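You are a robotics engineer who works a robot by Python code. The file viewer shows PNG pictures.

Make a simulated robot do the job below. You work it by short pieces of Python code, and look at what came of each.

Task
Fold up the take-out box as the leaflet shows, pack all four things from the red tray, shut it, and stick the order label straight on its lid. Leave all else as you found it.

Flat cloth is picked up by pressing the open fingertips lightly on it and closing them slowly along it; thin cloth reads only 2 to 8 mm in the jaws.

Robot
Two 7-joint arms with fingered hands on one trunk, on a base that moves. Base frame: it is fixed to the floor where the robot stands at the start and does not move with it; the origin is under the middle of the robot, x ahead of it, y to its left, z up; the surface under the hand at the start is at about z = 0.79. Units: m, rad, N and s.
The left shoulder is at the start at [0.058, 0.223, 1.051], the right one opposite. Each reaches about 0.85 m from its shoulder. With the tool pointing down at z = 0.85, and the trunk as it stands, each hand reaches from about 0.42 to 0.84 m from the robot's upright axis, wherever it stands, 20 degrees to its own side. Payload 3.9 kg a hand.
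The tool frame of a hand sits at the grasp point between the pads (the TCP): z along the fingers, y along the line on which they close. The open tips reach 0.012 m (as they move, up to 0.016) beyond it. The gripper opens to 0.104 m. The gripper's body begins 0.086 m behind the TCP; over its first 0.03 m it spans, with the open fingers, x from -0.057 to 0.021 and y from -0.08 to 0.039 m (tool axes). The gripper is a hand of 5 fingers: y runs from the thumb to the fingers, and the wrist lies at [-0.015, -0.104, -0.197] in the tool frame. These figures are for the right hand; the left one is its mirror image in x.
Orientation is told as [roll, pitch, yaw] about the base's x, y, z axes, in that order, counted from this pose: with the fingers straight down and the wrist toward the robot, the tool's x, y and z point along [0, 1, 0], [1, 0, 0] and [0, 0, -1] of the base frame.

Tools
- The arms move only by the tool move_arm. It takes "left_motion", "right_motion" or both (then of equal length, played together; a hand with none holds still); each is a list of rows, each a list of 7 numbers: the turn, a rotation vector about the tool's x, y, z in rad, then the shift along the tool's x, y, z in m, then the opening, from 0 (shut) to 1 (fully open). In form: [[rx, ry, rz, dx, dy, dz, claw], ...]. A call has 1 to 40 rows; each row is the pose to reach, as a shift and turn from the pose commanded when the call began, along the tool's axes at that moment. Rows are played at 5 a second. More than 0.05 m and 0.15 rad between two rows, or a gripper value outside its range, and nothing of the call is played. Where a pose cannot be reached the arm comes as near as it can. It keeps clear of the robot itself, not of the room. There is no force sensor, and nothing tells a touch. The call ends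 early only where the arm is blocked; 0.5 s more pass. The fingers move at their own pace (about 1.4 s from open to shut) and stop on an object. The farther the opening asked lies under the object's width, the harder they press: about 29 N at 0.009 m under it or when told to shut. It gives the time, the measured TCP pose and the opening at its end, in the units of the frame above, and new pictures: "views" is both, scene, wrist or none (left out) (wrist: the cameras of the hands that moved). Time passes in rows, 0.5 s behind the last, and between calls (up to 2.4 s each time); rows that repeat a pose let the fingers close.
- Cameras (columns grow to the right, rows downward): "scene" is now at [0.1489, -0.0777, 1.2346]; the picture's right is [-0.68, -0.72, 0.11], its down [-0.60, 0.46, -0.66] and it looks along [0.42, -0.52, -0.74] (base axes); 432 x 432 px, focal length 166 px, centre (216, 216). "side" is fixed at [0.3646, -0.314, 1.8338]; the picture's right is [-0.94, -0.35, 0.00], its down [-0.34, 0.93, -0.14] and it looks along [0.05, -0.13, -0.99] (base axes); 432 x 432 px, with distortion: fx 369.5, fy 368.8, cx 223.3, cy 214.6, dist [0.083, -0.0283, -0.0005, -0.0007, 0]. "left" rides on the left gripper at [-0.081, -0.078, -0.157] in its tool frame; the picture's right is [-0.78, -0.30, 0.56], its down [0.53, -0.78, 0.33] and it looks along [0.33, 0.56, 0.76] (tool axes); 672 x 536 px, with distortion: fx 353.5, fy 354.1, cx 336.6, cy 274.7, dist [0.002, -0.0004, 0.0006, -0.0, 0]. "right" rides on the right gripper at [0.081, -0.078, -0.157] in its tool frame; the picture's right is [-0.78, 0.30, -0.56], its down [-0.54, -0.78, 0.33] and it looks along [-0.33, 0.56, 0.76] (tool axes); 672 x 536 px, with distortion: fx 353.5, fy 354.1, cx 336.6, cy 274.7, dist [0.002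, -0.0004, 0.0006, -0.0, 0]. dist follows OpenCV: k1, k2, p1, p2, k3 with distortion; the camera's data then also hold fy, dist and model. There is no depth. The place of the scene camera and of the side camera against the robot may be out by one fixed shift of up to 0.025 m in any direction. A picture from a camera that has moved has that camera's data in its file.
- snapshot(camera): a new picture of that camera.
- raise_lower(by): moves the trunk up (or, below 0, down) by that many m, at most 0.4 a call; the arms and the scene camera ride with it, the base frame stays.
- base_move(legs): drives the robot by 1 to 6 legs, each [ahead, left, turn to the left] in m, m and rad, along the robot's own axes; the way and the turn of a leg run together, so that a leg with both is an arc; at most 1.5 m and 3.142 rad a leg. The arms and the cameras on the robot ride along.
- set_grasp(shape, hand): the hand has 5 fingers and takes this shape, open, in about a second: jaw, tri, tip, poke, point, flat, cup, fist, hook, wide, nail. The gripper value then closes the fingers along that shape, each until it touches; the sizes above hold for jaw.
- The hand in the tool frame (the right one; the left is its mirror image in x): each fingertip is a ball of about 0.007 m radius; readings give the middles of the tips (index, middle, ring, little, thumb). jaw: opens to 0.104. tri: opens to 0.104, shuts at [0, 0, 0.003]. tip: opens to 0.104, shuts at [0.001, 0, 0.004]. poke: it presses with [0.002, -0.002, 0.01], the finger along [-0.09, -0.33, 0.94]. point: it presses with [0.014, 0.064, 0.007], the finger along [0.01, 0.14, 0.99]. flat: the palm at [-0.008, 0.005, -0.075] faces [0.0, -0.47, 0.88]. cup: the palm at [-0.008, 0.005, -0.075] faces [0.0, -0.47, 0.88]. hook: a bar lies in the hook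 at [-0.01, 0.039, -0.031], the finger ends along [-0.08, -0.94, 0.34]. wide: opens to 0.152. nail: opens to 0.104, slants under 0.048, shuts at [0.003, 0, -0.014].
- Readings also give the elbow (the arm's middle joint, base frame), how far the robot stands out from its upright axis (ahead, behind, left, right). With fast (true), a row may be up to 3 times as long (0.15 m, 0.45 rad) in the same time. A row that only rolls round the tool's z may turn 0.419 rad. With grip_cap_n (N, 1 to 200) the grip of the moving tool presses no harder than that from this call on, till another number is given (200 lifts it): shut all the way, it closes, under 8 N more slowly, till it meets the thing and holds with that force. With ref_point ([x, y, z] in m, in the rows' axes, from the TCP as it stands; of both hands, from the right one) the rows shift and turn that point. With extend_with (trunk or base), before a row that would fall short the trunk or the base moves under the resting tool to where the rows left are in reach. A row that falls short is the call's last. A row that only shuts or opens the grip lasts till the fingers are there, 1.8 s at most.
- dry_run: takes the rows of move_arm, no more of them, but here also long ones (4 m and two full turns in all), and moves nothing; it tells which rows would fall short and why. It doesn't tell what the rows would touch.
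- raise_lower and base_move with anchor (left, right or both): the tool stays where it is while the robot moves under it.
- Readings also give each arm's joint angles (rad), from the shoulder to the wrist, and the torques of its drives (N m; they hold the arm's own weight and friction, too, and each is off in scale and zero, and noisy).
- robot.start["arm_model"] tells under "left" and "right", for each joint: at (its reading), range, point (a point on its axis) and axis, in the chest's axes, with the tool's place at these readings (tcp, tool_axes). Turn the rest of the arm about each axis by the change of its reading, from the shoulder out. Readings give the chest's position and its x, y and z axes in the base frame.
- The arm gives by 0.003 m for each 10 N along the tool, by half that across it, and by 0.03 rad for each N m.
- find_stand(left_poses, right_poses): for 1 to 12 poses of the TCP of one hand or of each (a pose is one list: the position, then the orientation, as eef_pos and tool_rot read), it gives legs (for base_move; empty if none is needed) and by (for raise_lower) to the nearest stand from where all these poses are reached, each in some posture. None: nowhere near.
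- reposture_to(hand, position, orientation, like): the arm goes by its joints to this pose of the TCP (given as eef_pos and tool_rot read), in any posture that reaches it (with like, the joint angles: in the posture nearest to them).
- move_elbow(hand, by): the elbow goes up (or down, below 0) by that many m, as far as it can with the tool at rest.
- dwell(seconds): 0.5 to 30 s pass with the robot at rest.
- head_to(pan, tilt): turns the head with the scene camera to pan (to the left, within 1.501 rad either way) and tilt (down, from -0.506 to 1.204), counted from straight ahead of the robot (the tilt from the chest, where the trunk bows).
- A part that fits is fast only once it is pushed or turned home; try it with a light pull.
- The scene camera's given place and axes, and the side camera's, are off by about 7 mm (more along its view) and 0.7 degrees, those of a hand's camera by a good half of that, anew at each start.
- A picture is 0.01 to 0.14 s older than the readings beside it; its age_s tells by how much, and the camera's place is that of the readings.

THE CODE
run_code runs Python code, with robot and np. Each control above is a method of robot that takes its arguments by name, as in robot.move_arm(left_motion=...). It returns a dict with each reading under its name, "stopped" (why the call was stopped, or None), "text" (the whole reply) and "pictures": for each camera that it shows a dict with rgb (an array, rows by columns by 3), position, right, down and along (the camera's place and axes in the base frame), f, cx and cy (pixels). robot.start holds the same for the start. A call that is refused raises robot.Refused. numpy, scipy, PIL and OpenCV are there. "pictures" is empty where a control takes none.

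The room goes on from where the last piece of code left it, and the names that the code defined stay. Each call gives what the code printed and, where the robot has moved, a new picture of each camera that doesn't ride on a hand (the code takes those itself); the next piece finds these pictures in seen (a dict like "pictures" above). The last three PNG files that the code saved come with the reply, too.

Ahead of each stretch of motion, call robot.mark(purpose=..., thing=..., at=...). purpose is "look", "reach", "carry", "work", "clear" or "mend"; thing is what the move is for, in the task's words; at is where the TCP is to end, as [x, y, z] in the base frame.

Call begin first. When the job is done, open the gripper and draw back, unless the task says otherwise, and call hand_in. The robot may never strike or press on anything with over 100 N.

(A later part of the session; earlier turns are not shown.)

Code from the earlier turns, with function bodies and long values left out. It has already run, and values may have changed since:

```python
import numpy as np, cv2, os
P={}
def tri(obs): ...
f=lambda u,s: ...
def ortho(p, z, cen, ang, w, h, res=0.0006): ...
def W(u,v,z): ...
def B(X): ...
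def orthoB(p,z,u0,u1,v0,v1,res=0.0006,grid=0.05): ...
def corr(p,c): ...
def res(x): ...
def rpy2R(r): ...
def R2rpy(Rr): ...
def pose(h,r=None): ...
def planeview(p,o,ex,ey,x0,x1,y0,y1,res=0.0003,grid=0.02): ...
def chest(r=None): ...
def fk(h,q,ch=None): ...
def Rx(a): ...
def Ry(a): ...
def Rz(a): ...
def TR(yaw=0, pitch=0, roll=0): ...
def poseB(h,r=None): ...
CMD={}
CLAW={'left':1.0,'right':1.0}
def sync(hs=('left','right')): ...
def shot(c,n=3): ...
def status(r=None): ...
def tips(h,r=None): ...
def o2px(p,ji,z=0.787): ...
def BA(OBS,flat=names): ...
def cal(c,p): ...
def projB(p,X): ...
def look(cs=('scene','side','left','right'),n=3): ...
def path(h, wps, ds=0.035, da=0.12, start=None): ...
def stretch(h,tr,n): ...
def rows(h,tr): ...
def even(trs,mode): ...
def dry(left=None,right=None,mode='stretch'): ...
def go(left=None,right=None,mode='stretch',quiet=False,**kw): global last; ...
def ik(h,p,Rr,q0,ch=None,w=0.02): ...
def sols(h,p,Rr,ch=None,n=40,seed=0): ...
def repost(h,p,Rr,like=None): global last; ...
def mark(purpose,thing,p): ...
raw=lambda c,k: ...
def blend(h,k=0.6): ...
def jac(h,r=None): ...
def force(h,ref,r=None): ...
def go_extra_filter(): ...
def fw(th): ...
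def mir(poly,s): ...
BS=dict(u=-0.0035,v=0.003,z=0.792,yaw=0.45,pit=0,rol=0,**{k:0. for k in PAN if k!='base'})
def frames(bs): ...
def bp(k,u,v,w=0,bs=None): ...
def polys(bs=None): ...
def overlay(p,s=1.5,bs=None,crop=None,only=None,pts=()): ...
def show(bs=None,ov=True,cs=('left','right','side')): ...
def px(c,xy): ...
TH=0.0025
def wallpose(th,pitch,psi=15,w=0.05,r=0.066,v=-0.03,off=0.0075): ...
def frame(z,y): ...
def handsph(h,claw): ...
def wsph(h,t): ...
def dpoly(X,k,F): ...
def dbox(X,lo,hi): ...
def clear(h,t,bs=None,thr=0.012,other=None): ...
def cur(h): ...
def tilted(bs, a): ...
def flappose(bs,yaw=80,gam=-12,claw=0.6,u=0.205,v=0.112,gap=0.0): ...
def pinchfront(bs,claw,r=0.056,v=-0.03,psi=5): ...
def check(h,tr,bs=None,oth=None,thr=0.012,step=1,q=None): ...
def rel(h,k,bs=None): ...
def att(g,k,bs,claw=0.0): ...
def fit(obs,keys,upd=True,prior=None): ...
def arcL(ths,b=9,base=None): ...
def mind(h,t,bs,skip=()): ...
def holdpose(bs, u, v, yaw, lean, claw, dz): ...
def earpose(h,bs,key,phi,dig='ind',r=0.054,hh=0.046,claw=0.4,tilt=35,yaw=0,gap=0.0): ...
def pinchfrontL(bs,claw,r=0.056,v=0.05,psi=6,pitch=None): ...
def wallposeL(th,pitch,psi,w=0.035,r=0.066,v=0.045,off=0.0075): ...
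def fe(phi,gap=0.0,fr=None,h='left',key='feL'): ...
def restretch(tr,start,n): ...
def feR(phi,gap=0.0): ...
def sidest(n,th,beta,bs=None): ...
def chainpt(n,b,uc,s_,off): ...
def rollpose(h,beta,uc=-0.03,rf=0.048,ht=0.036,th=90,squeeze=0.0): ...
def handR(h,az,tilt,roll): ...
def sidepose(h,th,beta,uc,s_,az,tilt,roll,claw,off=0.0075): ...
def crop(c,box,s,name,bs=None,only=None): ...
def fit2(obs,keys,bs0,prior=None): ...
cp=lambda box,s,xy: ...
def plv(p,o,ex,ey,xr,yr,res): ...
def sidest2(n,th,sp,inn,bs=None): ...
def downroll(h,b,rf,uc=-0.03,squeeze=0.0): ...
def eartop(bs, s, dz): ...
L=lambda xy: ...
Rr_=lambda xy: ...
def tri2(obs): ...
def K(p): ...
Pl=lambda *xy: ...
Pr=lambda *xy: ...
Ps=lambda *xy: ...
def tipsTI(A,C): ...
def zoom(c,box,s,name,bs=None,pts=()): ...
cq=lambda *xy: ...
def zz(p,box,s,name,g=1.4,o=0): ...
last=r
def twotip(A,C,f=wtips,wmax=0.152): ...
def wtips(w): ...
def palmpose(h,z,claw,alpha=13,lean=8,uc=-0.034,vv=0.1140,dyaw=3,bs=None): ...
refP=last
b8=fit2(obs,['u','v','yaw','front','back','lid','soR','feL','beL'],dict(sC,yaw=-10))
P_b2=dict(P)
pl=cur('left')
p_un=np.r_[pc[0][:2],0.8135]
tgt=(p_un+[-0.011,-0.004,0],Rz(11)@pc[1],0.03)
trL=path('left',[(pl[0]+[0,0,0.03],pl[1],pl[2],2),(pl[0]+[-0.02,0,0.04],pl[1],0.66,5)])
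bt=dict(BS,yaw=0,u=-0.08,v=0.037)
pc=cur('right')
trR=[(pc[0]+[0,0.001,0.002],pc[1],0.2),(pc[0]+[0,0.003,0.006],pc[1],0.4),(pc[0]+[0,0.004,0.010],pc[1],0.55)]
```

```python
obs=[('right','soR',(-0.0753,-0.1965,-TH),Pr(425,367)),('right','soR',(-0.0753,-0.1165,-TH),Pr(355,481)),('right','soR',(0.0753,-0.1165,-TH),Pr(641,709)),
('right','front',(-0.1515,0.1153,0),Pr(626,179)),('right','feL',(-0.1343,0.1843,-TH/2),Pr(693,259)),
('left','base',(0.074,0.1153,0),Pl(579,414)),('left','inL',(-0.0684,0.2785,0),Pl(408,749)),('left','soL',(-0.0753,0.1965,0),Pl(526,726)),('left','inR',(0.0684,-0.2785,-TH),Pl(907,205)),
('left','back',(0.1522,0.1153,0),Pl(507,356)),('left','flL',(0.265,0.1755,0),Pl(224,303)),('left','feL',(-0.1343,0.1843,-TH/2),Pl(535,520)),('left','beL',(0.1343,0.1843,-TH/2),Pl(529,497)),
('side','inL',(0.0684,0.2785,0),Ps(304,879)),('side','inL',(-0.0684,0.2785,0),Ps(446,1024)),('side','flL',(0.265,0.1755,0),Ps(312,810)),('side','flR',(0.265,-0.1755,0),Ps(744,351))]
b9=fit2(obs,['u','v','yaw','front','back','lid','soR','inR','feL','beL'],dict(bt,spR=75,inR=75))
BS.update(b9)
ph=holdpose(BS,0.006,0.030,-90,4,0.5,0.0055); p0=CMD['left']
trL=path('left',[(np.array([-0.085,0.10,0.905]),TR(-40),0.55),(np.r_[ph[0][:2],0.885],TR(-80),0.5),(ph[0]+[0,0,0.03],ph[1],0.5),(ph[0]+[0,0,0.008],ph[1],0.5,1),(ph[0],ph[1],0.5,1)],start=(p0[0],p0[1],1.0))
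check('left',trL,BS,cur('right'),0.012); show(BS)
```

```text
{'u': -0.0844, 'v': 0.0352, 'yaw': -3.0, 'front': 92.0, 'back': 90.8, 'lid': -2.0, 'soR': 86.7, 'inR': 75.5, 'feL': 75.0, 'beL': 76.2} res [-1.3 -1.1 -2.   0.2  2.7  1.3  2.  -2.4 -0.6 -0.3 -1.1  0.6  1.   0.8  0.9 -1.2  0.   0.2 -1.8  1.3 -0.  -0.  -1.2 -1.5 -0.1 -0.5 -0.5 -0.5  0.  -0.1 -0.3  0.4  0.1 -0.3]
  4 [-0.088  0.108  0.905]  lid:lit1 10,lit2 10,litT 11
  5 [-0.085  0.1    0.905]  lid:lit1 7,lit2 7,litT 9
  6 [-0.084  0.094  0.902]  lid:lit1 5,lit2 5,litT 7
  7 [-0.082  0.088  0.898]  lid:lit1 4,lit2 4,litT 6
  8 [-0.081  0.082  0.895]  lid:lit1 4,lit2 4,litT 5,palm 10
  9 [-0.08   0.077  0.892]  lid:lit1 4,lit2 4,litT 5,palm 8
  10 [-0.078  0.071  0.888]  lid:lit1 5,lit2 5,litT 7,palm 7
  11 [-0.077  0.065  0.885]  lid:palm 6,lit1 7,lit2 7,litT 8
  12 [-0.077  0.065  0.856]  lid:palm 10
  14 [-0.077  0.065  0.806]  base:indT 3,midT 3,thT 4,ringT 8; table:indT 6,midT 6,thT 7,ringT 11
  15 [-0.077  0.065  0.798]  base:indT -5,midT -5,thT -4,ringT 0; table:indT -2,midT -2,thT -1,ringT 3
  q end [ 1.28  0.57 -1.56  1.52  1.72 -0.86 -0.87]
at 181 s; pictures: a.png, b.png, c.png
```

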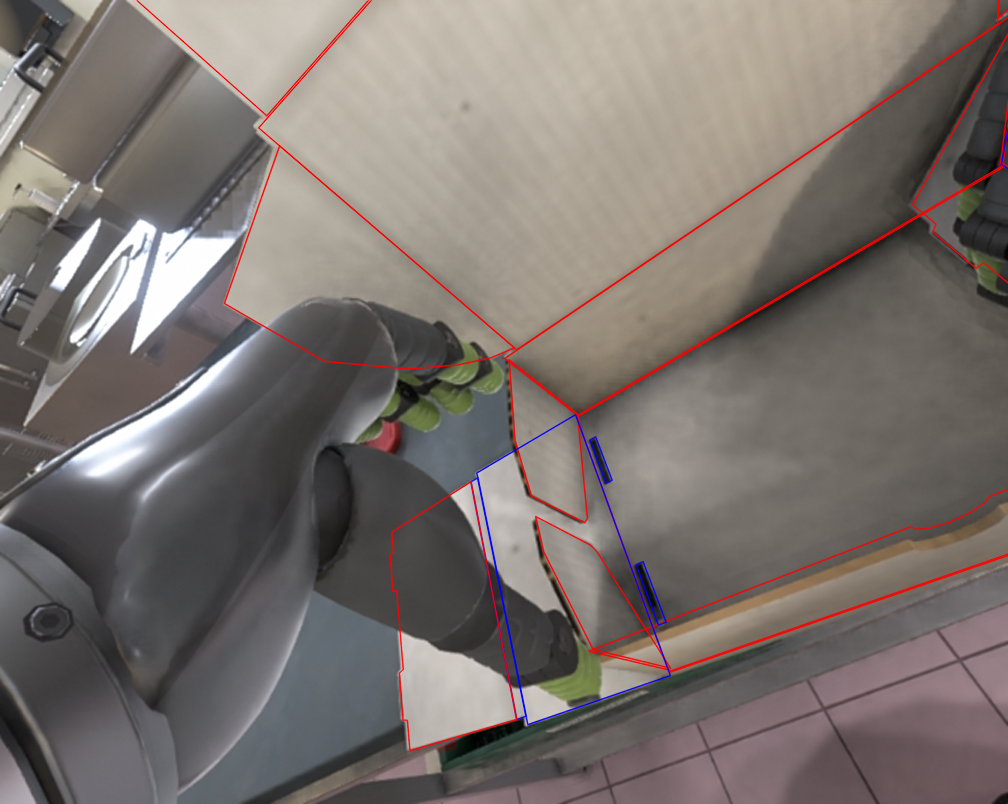

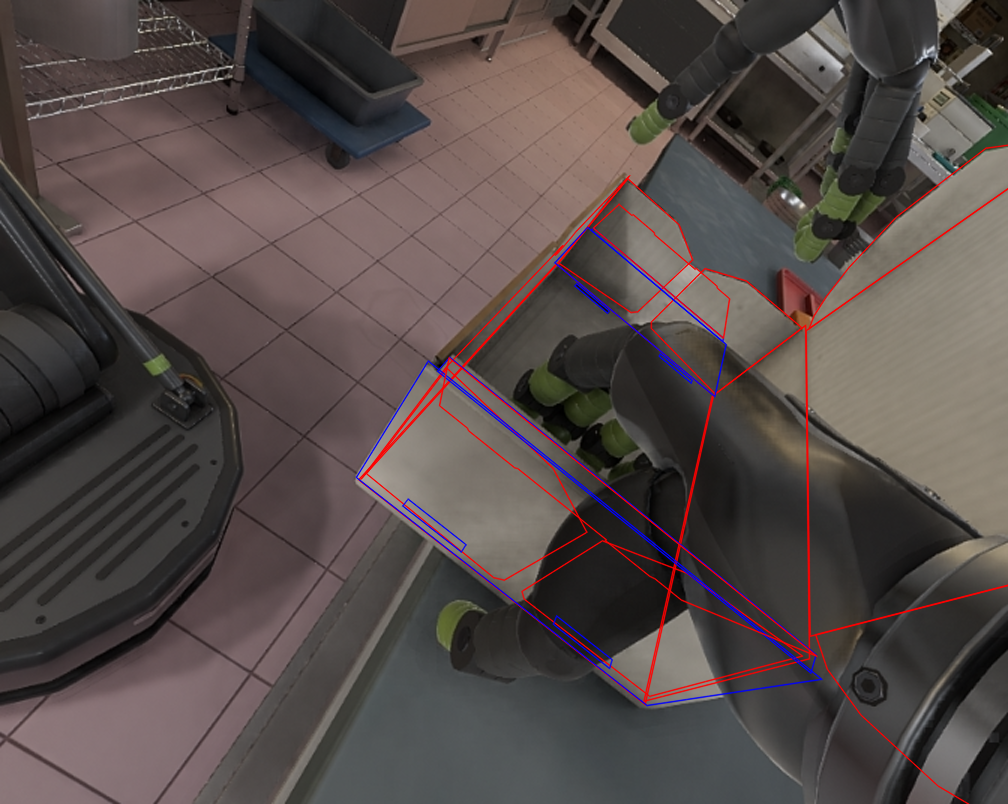

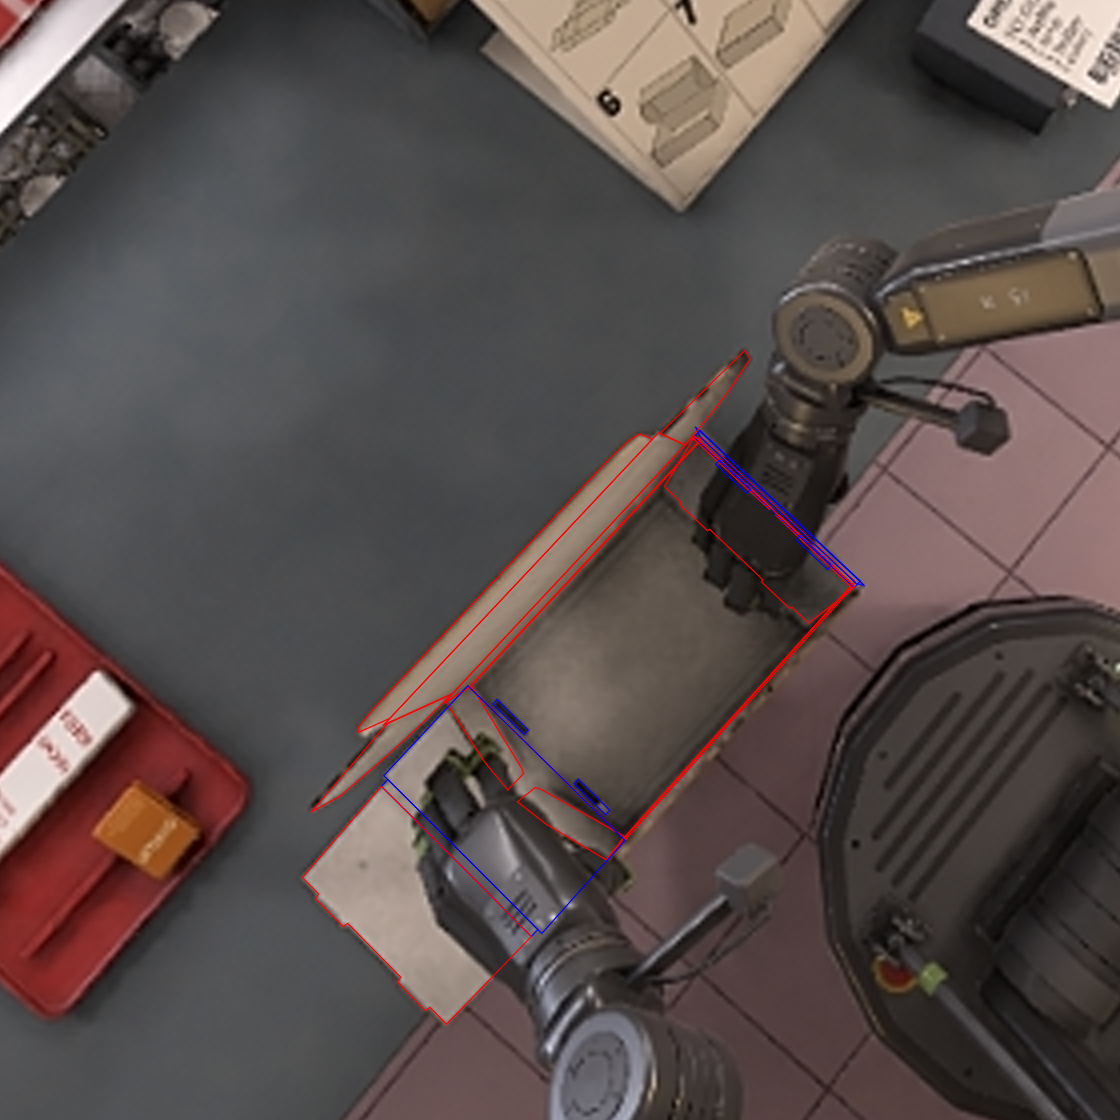

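```python
last=robot.set_grasp(shape='jaw',hand='left'); CLAW['left']=1.0
ph=holdpose(BS,-0.002,0.025,-90,4,0.5,0.0055)
trL=path('left',[(np.array([-0.097,0.10,0.905]),TR(-42),0.55),(np.r_[ph[0][:2]+[-0.005,0],0.885],TR(-82),0.5),(ph[0]+[0,0,0.03],ph[1],0.5),(ph[0]+[0,0,0.008],ph[1],0.5,1),(ph[0],ph[1],0.5,1)])
check('left',trL,BS,cur('right'),0.012)
mark('reach','take-out box base',ph[0])
go(trL)
look(n=1); look(n=4); show(BS,ov=False)
```

```text
15 [-0.085  0.06   0.806]  base:indT 3,midT 3,thT 4,ringT 8; table:indT 6,midT 6,thT 7,ringT 11
  16 [-0.085  0.06   0.798]  base:indT -5,midT -5,thT -4,ringT 0; table:indT -2,midT -2,thT -1,ringT 3
  q end [ 1.29  0.57 -1.58  1.55  1.7  -0.84 -0.83]
t 186.1 stopped None
left pos [-0.0854  0.0575  0.806 ] err [-0.3 -2.8  8. ] rot err [-0.4 -0.2  0.1] w 0.0529 elbow [-0.25  0.4   1.08] 
    q [1.339, 0.574, -1.635, 1.562, 1.749, -0.805, -0.834] tau [10.51, -0.03, 2.19, 0.53, -0.75, -0.04, -0.32]
right pos [-0.1175 -0.0733  0.8236] err [-0.7 -0.3  0.1] rot err [-0.   0.  -0.1] w 0.0582 elbow [-0.24 -0.38  1.15] 
    q [1.648, 0.607, -2.135, 1.457, -0.456, 0.867, 1.618] tau [16.23, -0.4, 5.42, -0.35, 0.7, 0.33, -0.05]
at 186 s; pictures: scene, side, a.png, b.png, c.png
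```

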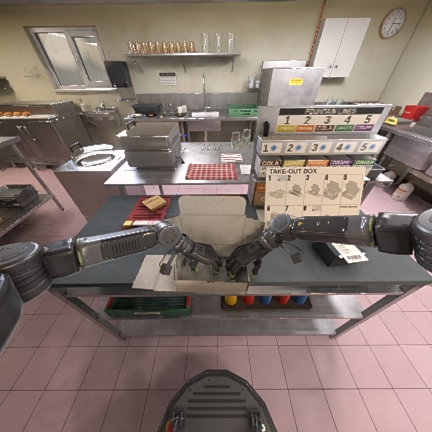

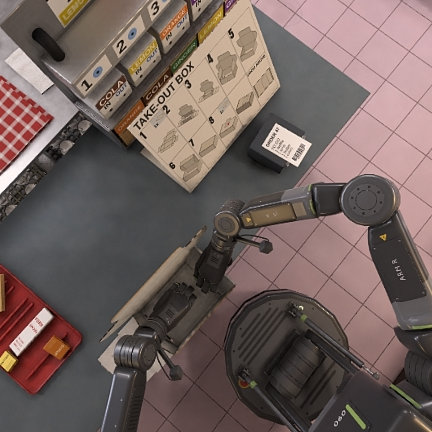

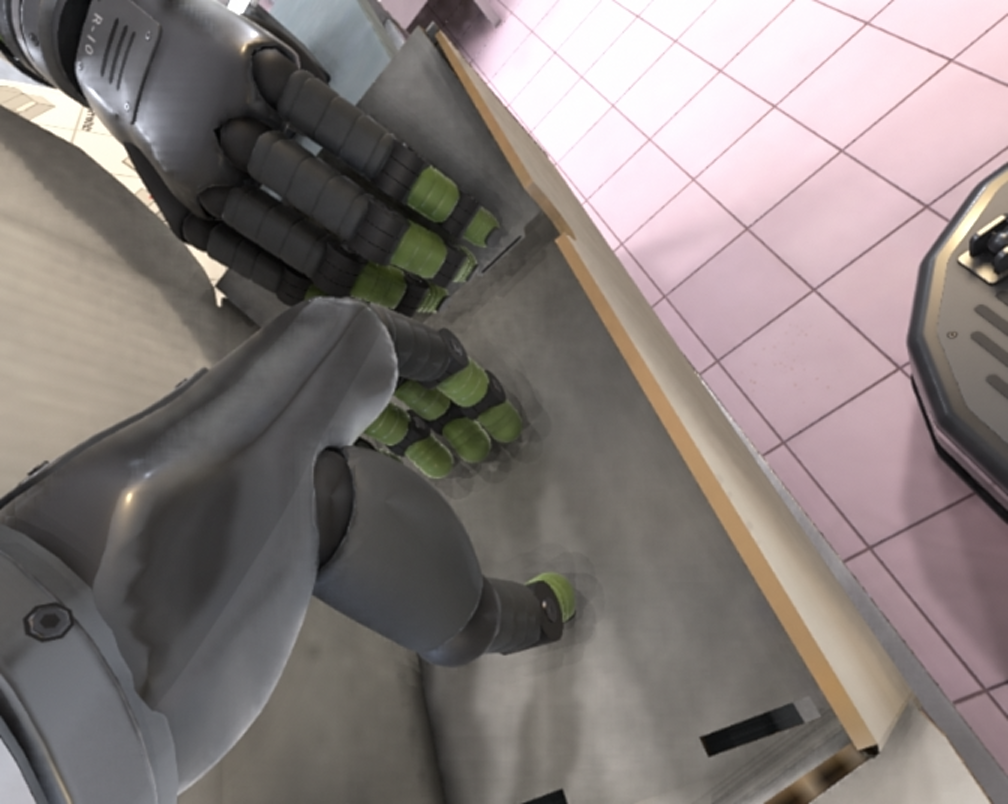

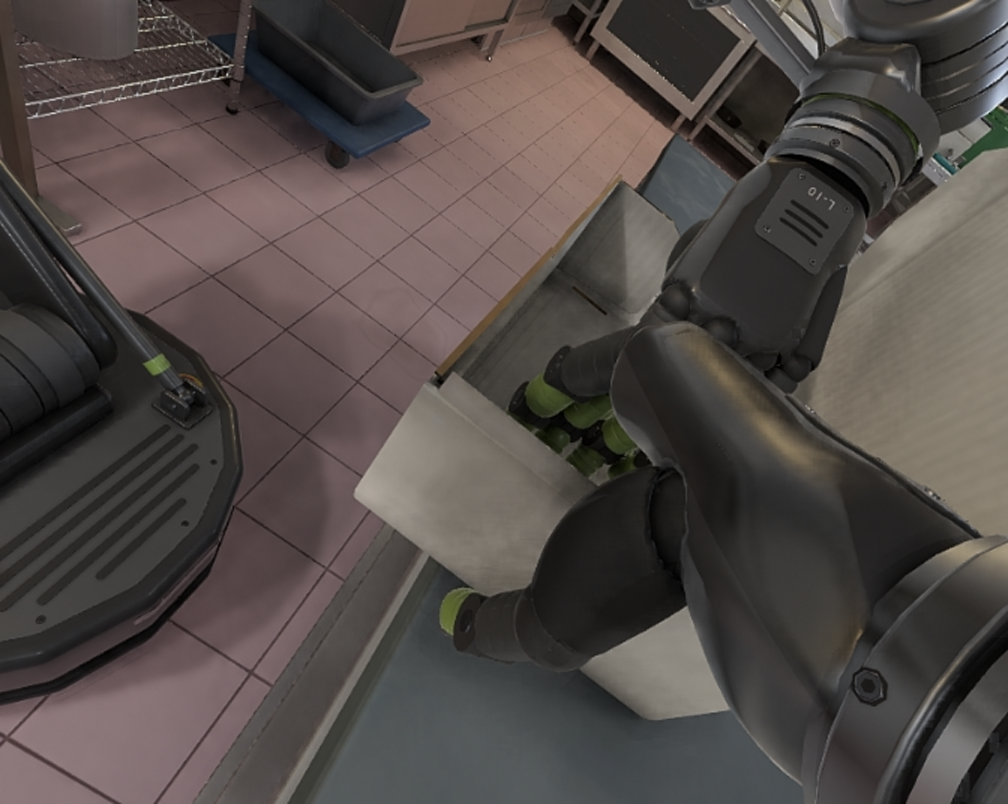

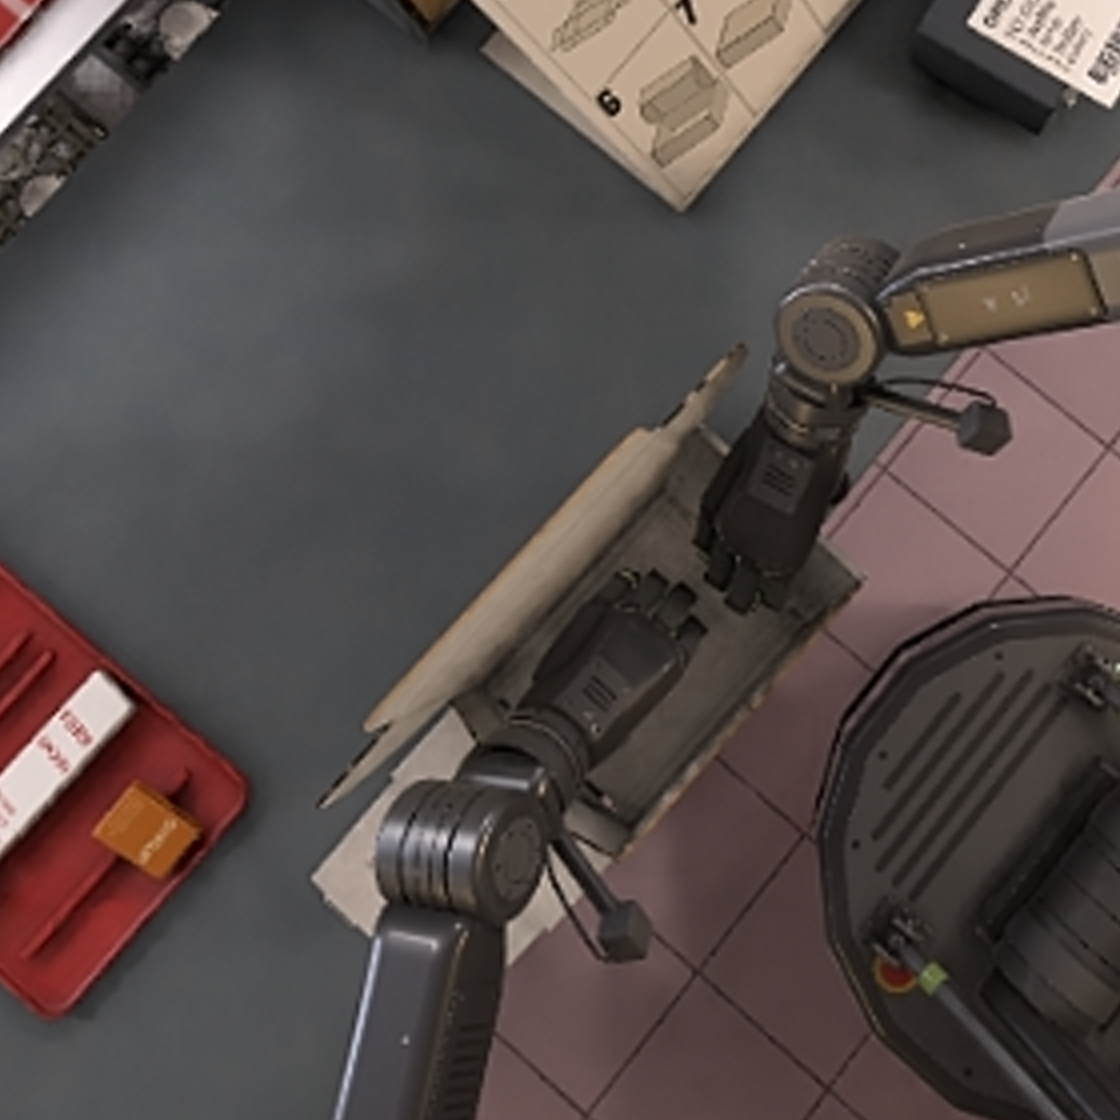

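```python
look(('left',),n=8)
zz(P['left'],(300,125,380,200),12,'a.png',2.2,20)
zz(P['left'],(440,440,620,536),6,'b.png',1.6,10)
zz(P['left'],(255,0,335,70),12,'c.png',1.6,0)
```

```text
at 186 s; pictures: a.png, b.png, c.png
```

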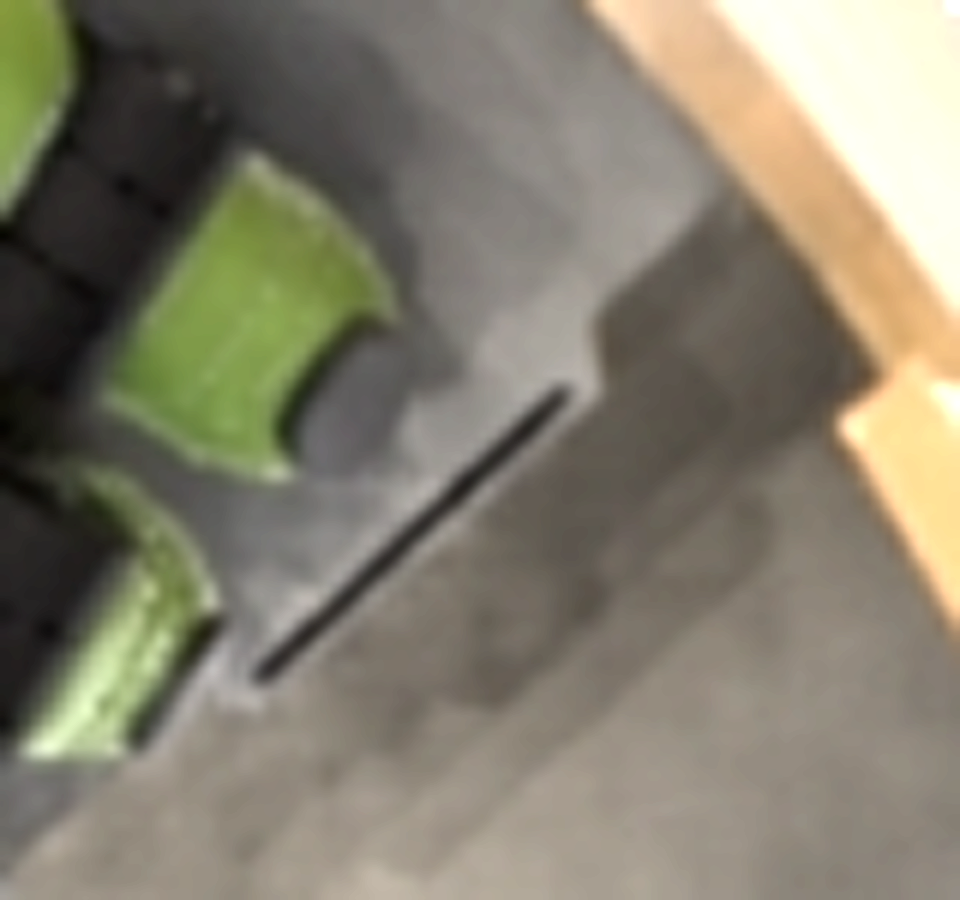

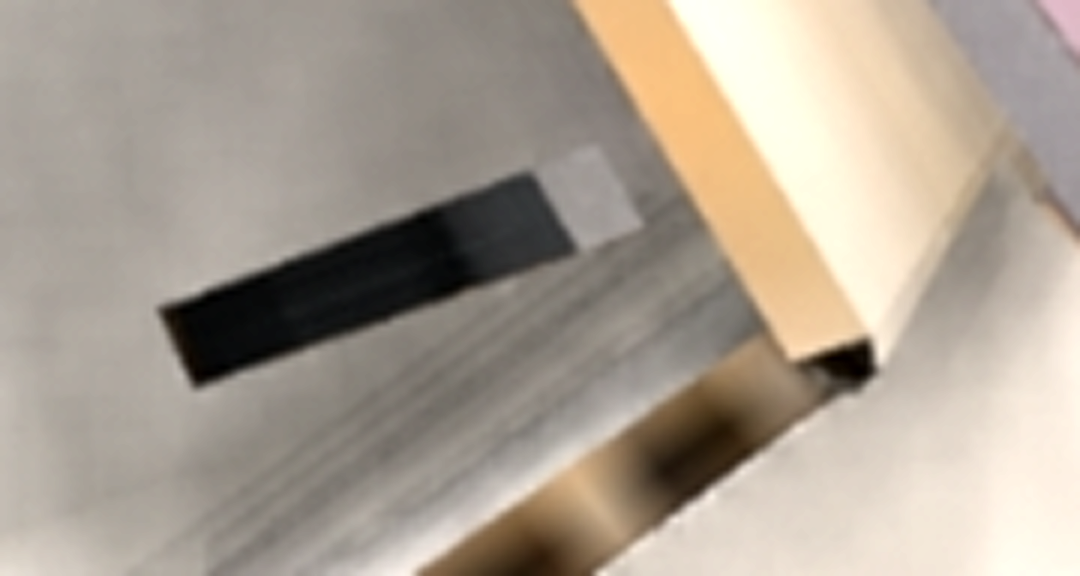

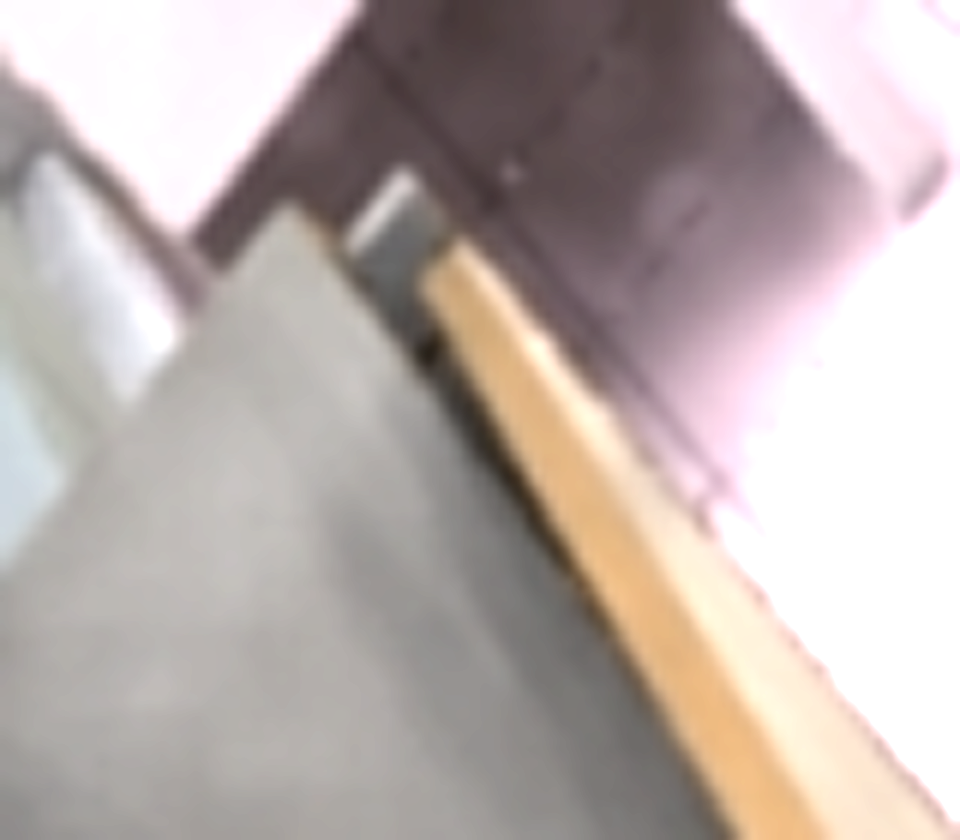

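```python
BS.update(v=0.0325,soR=86,spR=45,inR=112)
pB=palmpose('right',0.817,0.62,alpha=5,lean=5,uc=-0.012,vv=0.1235,dyaw=0)
trR=path('right',[(pB[0],pB[1],pB[2],4)])
check('right',trR,BS,cur('left'),0.012)
for z in (0.812,0.808,0.804): print(z,clear('right',(np.r_[pB[0][:2],z],pB[1],pB[2]),BS,0.004))
mark('work','take-out box right inner wall',pB[0])
go(right=trR); print(last['right_fingertips']); print(np.round(tips('right'),4))
refP=last
look(n=1); look(n=4); show(BS,ov=False); zz(P['left'],(255,0,335,70),12,'c.png',1.6,0)
```

```text
0 [-0.113 -0.077  0.822]  inR:indT 5,midT 6,ringT 10
  1 [-0.11  -0.082  0.82 ]  spR:palm 12; inR:indT 1,midT 2,ringT 4,palm 11
  2 [-0.106 -0.086  0.819]  spR:palm 10; inR:indT -2,midT -2,ringT -1,litT 6
  3 [-0.103 -0.09   0.817]  spR:palm 6,lit1 8,ring1 12; inR:indT -6,midT -6,ringT -6,litT 1
  q end [ 1.74  0.66 -2.25  1.59 -0.51  0.59  1.8 ]
0.812 spR:palm 2; inR:indT -7,midT -7,ringT -7,litT -2
0.808 spR:palm -2; inR:indT -7,ringT -7,midT -6,litT -3
0.804 base:midT 3; beR:palm 4; soR:palm 1; spR:palm -5; inR:midT -7,ringT -7,indT -6,palm -6; table:thT 1
t 188.3 stopped None
left pos [-0.0845  0.0582  0.8057] err [ 0.6 -2.1  7.7] rot err [-0.5 -0.2  0.2] w 0.0519 elbow [-0.25  0.4   1.07] 
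    q [1.339, 0.576, -1.634, 1.562, 1.752, -0.806, -0.836] tau [10.27, -0.85, 1.99, 1.07, -0.79, 0.16, -0.31]
right pos [-0.102  -0.0896  0.8177] err [0.6 0.9 0.7] rot err [ 0.   0.1 -0. ] w 0.0646 elbow [-0.25 -0.39  1.17] 
    q [1.742, 0.656, -2.251, 1.588, -0.522, 0.595, 1.817] tau [16.69, -0.76, 4.93, -0.8, 0.31, -0.16, 0.03]
[[0.0062, 0.0396, 0.0037], [-0.0119, 0.04, 0.0056], [-0.0279, 0.0401, -0.0006], [-0.0419, 0.0399, -0.012], [-0.0002, -0.0404, 0.0032]]
[[-0.1061 -0.0496  0.818 ]
 [-0.0882 -0.05    0.8146]
 [-0.0718 -0.0513  0.8193]
 [-0.0569 -0.0533  0.8294]
 [-0.1046 -0.1295  0.811 ]]
at 188 s; pictures: scene, side, a.png, b.png, c.png
```

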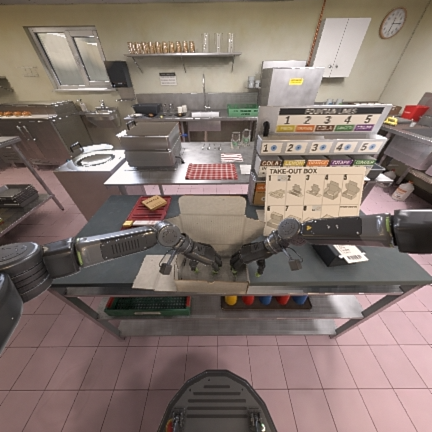

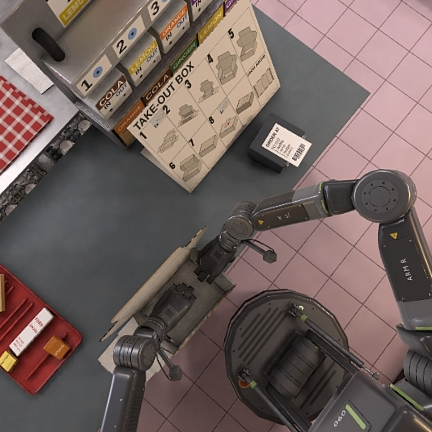

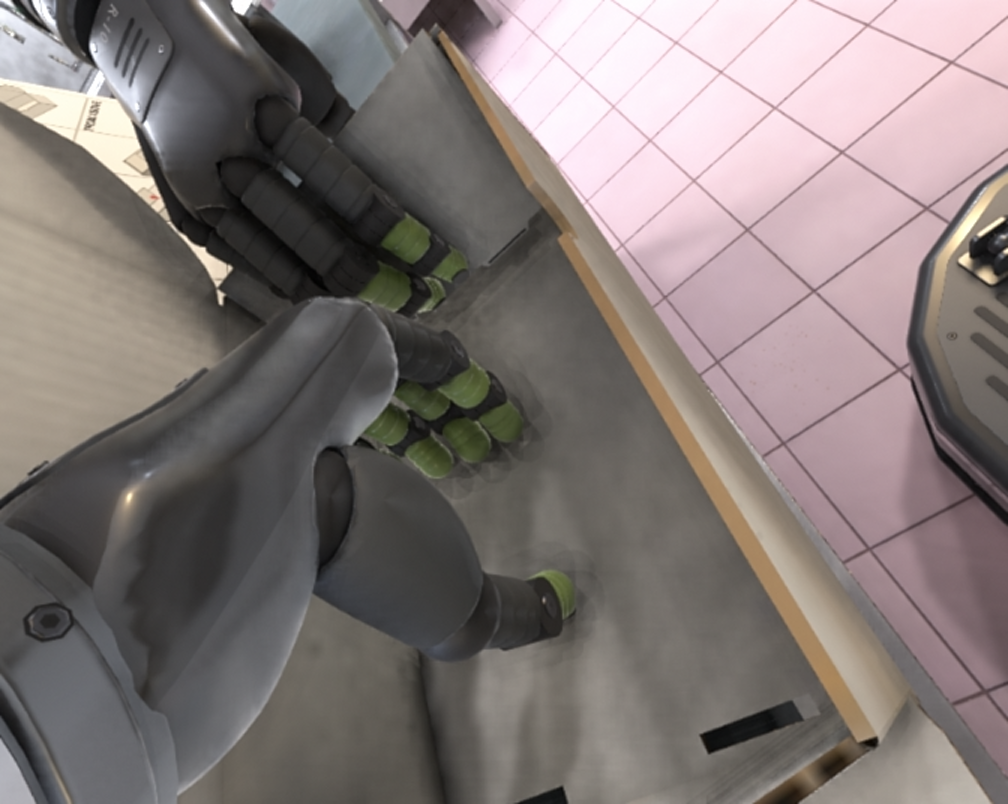

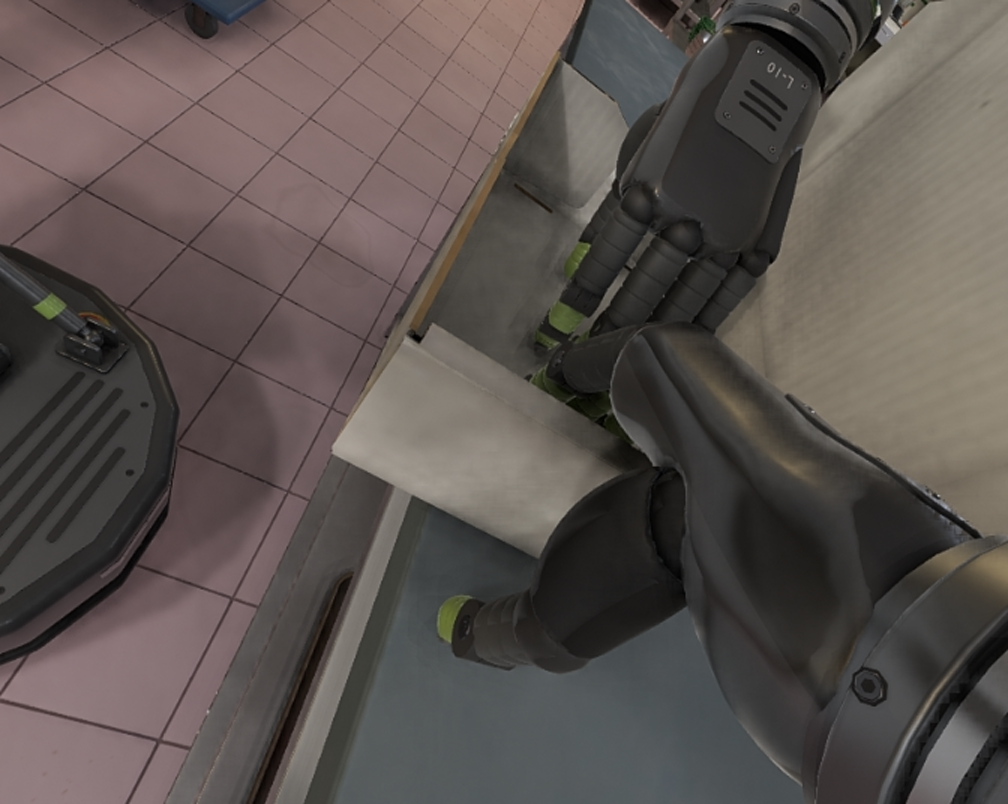

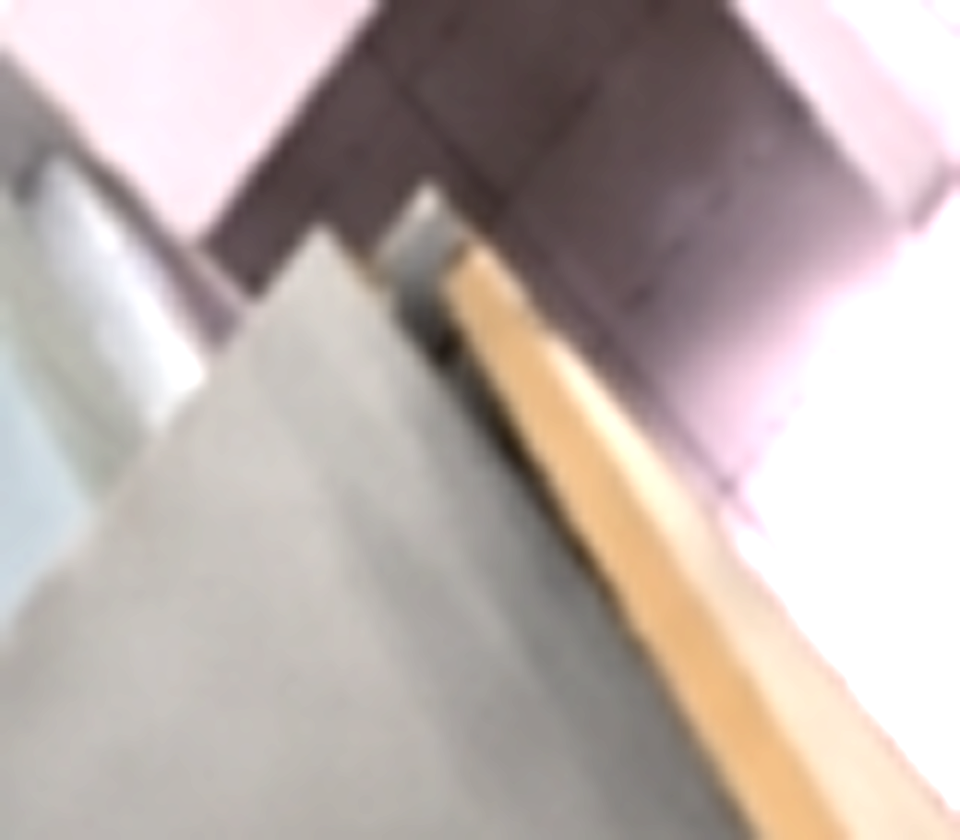

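```python
pc=cur('right')
trR=[(np.r_[pc[0][:2],z],pc[1],0.63) for z in (0.812,0.809,0.806)]
trR=[(t[0],t[1],pc[2]) for t in trR]
mark('work','take-out box right inner wall',trR[-1][0])
go(right=trR); print(np.round(tips('right'),4),force('right',refP))
look(('left',),n=1); look(('left','right'),n=4); show(BS,ov=False,cs=('left',)); zz(P['left'],(255,0,335,70),12,'b.png',1.6,0); zz(P['left'],(300,125,380,200),12,'c.png',2.2,20)
```

```text
t 189.4 stopped None
left pos [-0.0844  0.0579  0.8054] err [ 0.7 -2.4  7.4] rot err [-0.4 -0.2  0.2] w 0.052 elbow [-0.25  0.4   1.07] 
    q [1.339, 0.574, -1.635, 1.562, 1.749, -0.805, -0.834] tau [9.61, 0.38, 2.33, 0.84, -0.61, 0.04, -0.32]
right pos [-0.1015 -0.0904  0.8077] err [1.2 0.1 1.7] rot err [-0.1 -0.2 -0.1] w 0.0646 elbow [-0.25 -0.39  1.17] 
    q [1.717, 0.649, -2.248, 1.574, -0.524, 0.586, 1.801] tau [15.65, 0.06, 3.72, -0.63, 0.08, -0.15, 0.07]
[[-0.1055 -0.0503  0.8079]
 [-0.0886 -0.0516  0.8054]
 [-0.0712 -0.052   0.8094]
 [-0.0561 -0.0531  0.8195]
 [-0.104  -0.1303  0.8011]] [-0.3 -0.6 -2.4]
at 189 s; pictures: scene, side, a.png, b.png, c.png
```

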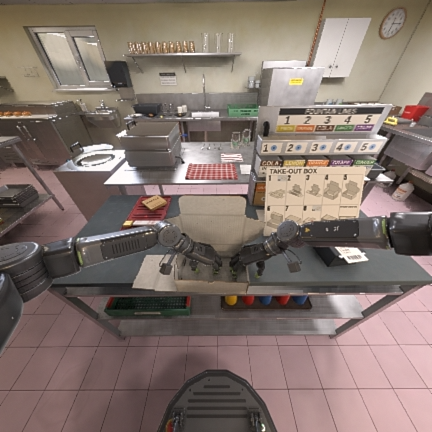

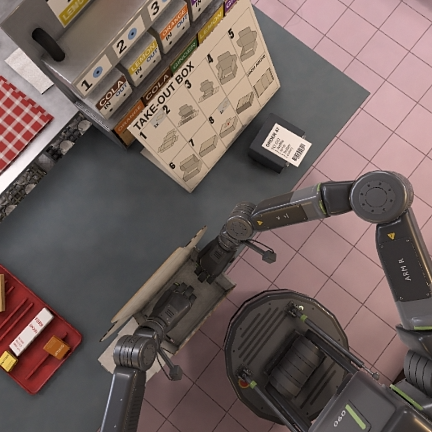

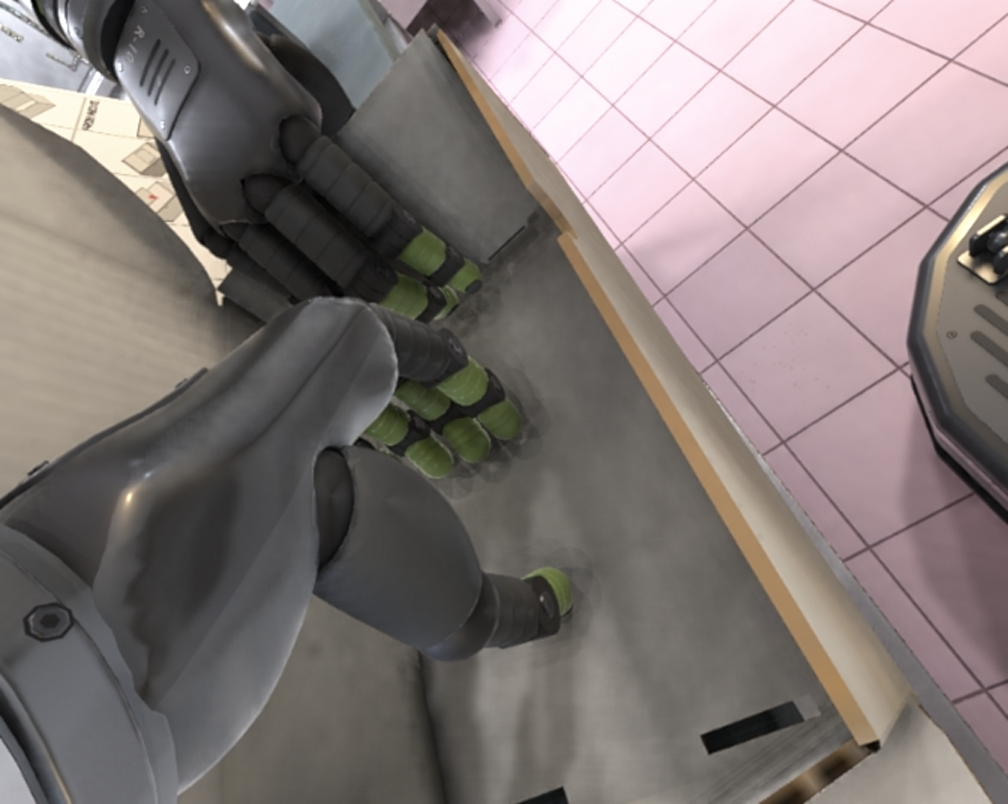

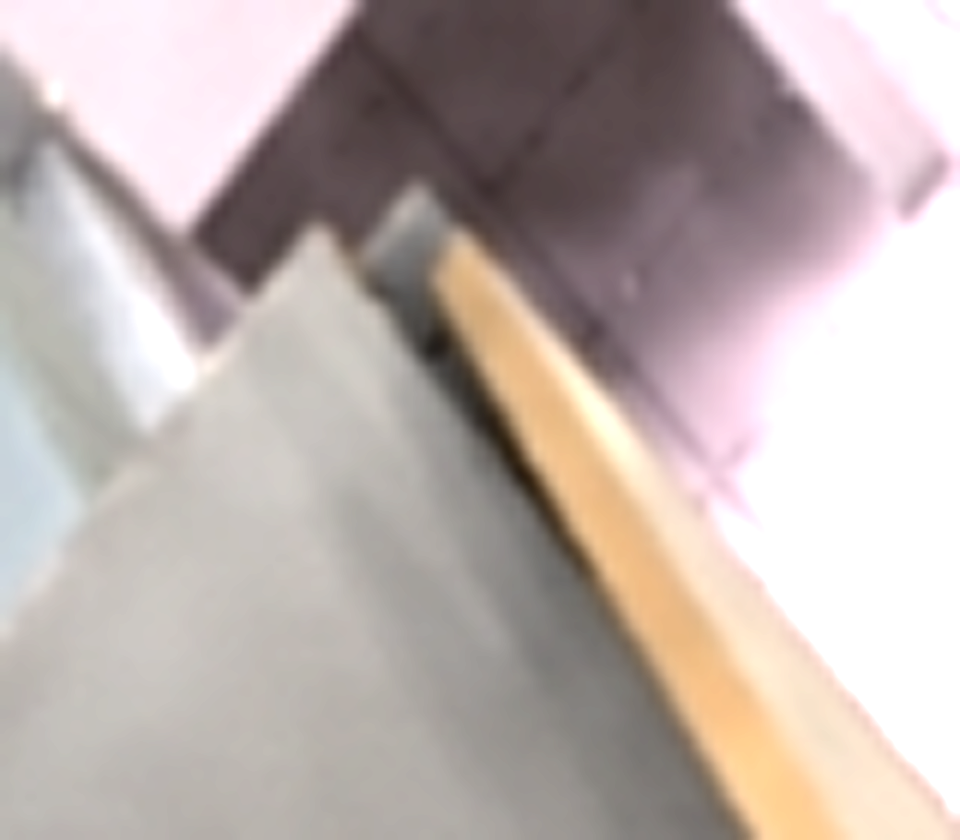

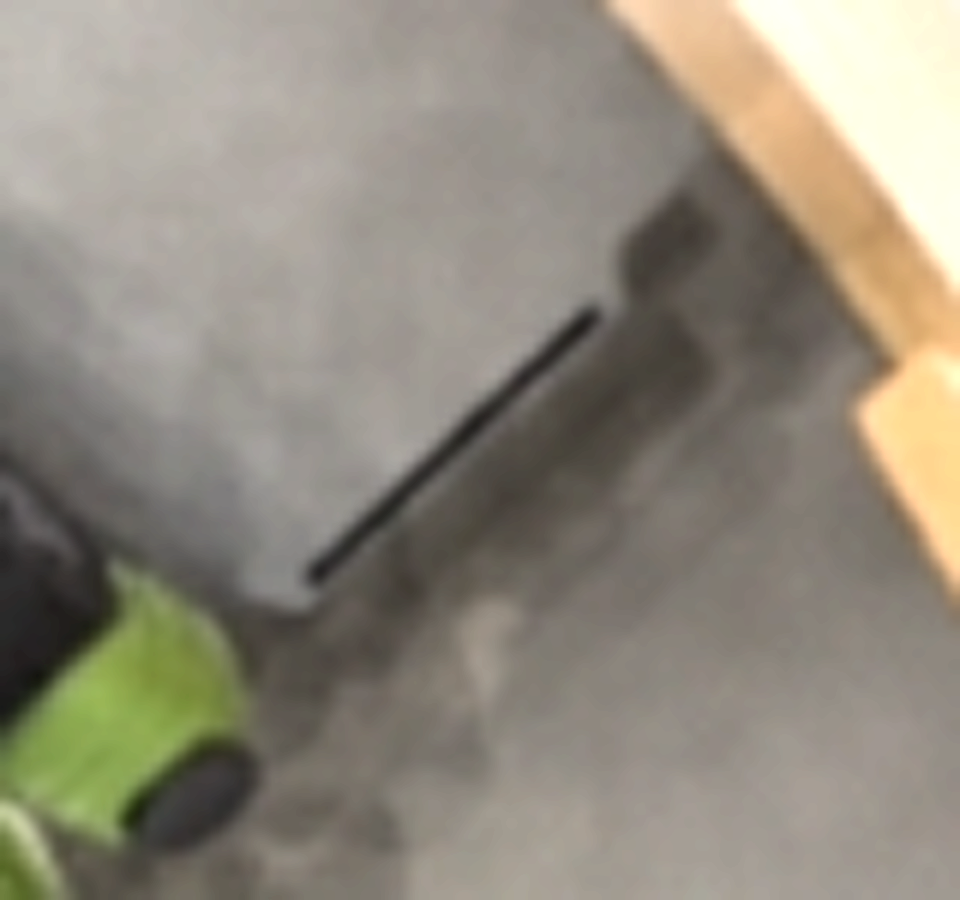

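```python
pC=palmpose('right',0.8065,0.72,alpha=4,lean=11,uc=-0.022,vv=0.1285,dyaw=0)
print(clear('right',pC,BS,0.012,cur('left')))
trR=path('right',[(pC[0],pC[1],pC[2],3)])
mark('work','take-out box right inner wall',trR[-1][0])
go(right=trR); print(np.round(tips('right'),4),force('right',refP))
look(('left',),n=1); look(('left','right'),n=4); show(BS,ov=False,cs=('left',)); zz(P['left'],(255,0,335,70),12,'b.png',1.6,0); zz(P['left'],(300,125,380,200),12,'c.png',2.2,20)
```

```text
base:midT 4,ringT 4,indT 8; beR:lit1 -1,palm 0,ring1 6; feR:ind1 10; soR:palm -4,lit1 5,ring1 6,ind1 8; spR:palm -9,ring1 1,ind1 2,lit1 2; inR:palm -11,midT -7,ringT -7,indT -6; table:thT 4,midT 7,ringT 7,indT 11
t 190.6 stopped None
left pos [-0.0836  0.0582  0.8055] err [ 1.4 -2.1  7.5] rot err [-0.6 -0.2  0.1] w 0.0516 elbow [-0.25  0.4   1.07] 
    q [1.339, 0.574, -1.634, 1.562, 1.751, -0.805, -0.836] tau [9.67, 1.2, 1.6, 0.51, -0.85, -0.39, -0.35]
right pos [-0.1108 -0.0919  0.8099] err [1.8 2.9 3.4] rot err [-0.1 -0.7  0.6] w 0.0756 elbow [-0.25 -0.38  1.17] 
    q [1.716, 0.63, -2.248, 1.529, -0.487, 0.689, 1.829] tau [11.85, 2.1, 0.97, -0.66, -0.33, 1.17, 0.15]
[[-0.1148 -0.0477  0.81  ]
 [-0.0982 -0.0473  0.8073]
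 [-0.0814 -0.0488  0.8082]
 [-0.0641 -0.0473  0.8186]
 [-0.1127 -0.1371  0.8038]] [-5.1 -6.2 -3.4]
at 191 s; pictures: scene, side, a.png, b.png, c.png
```

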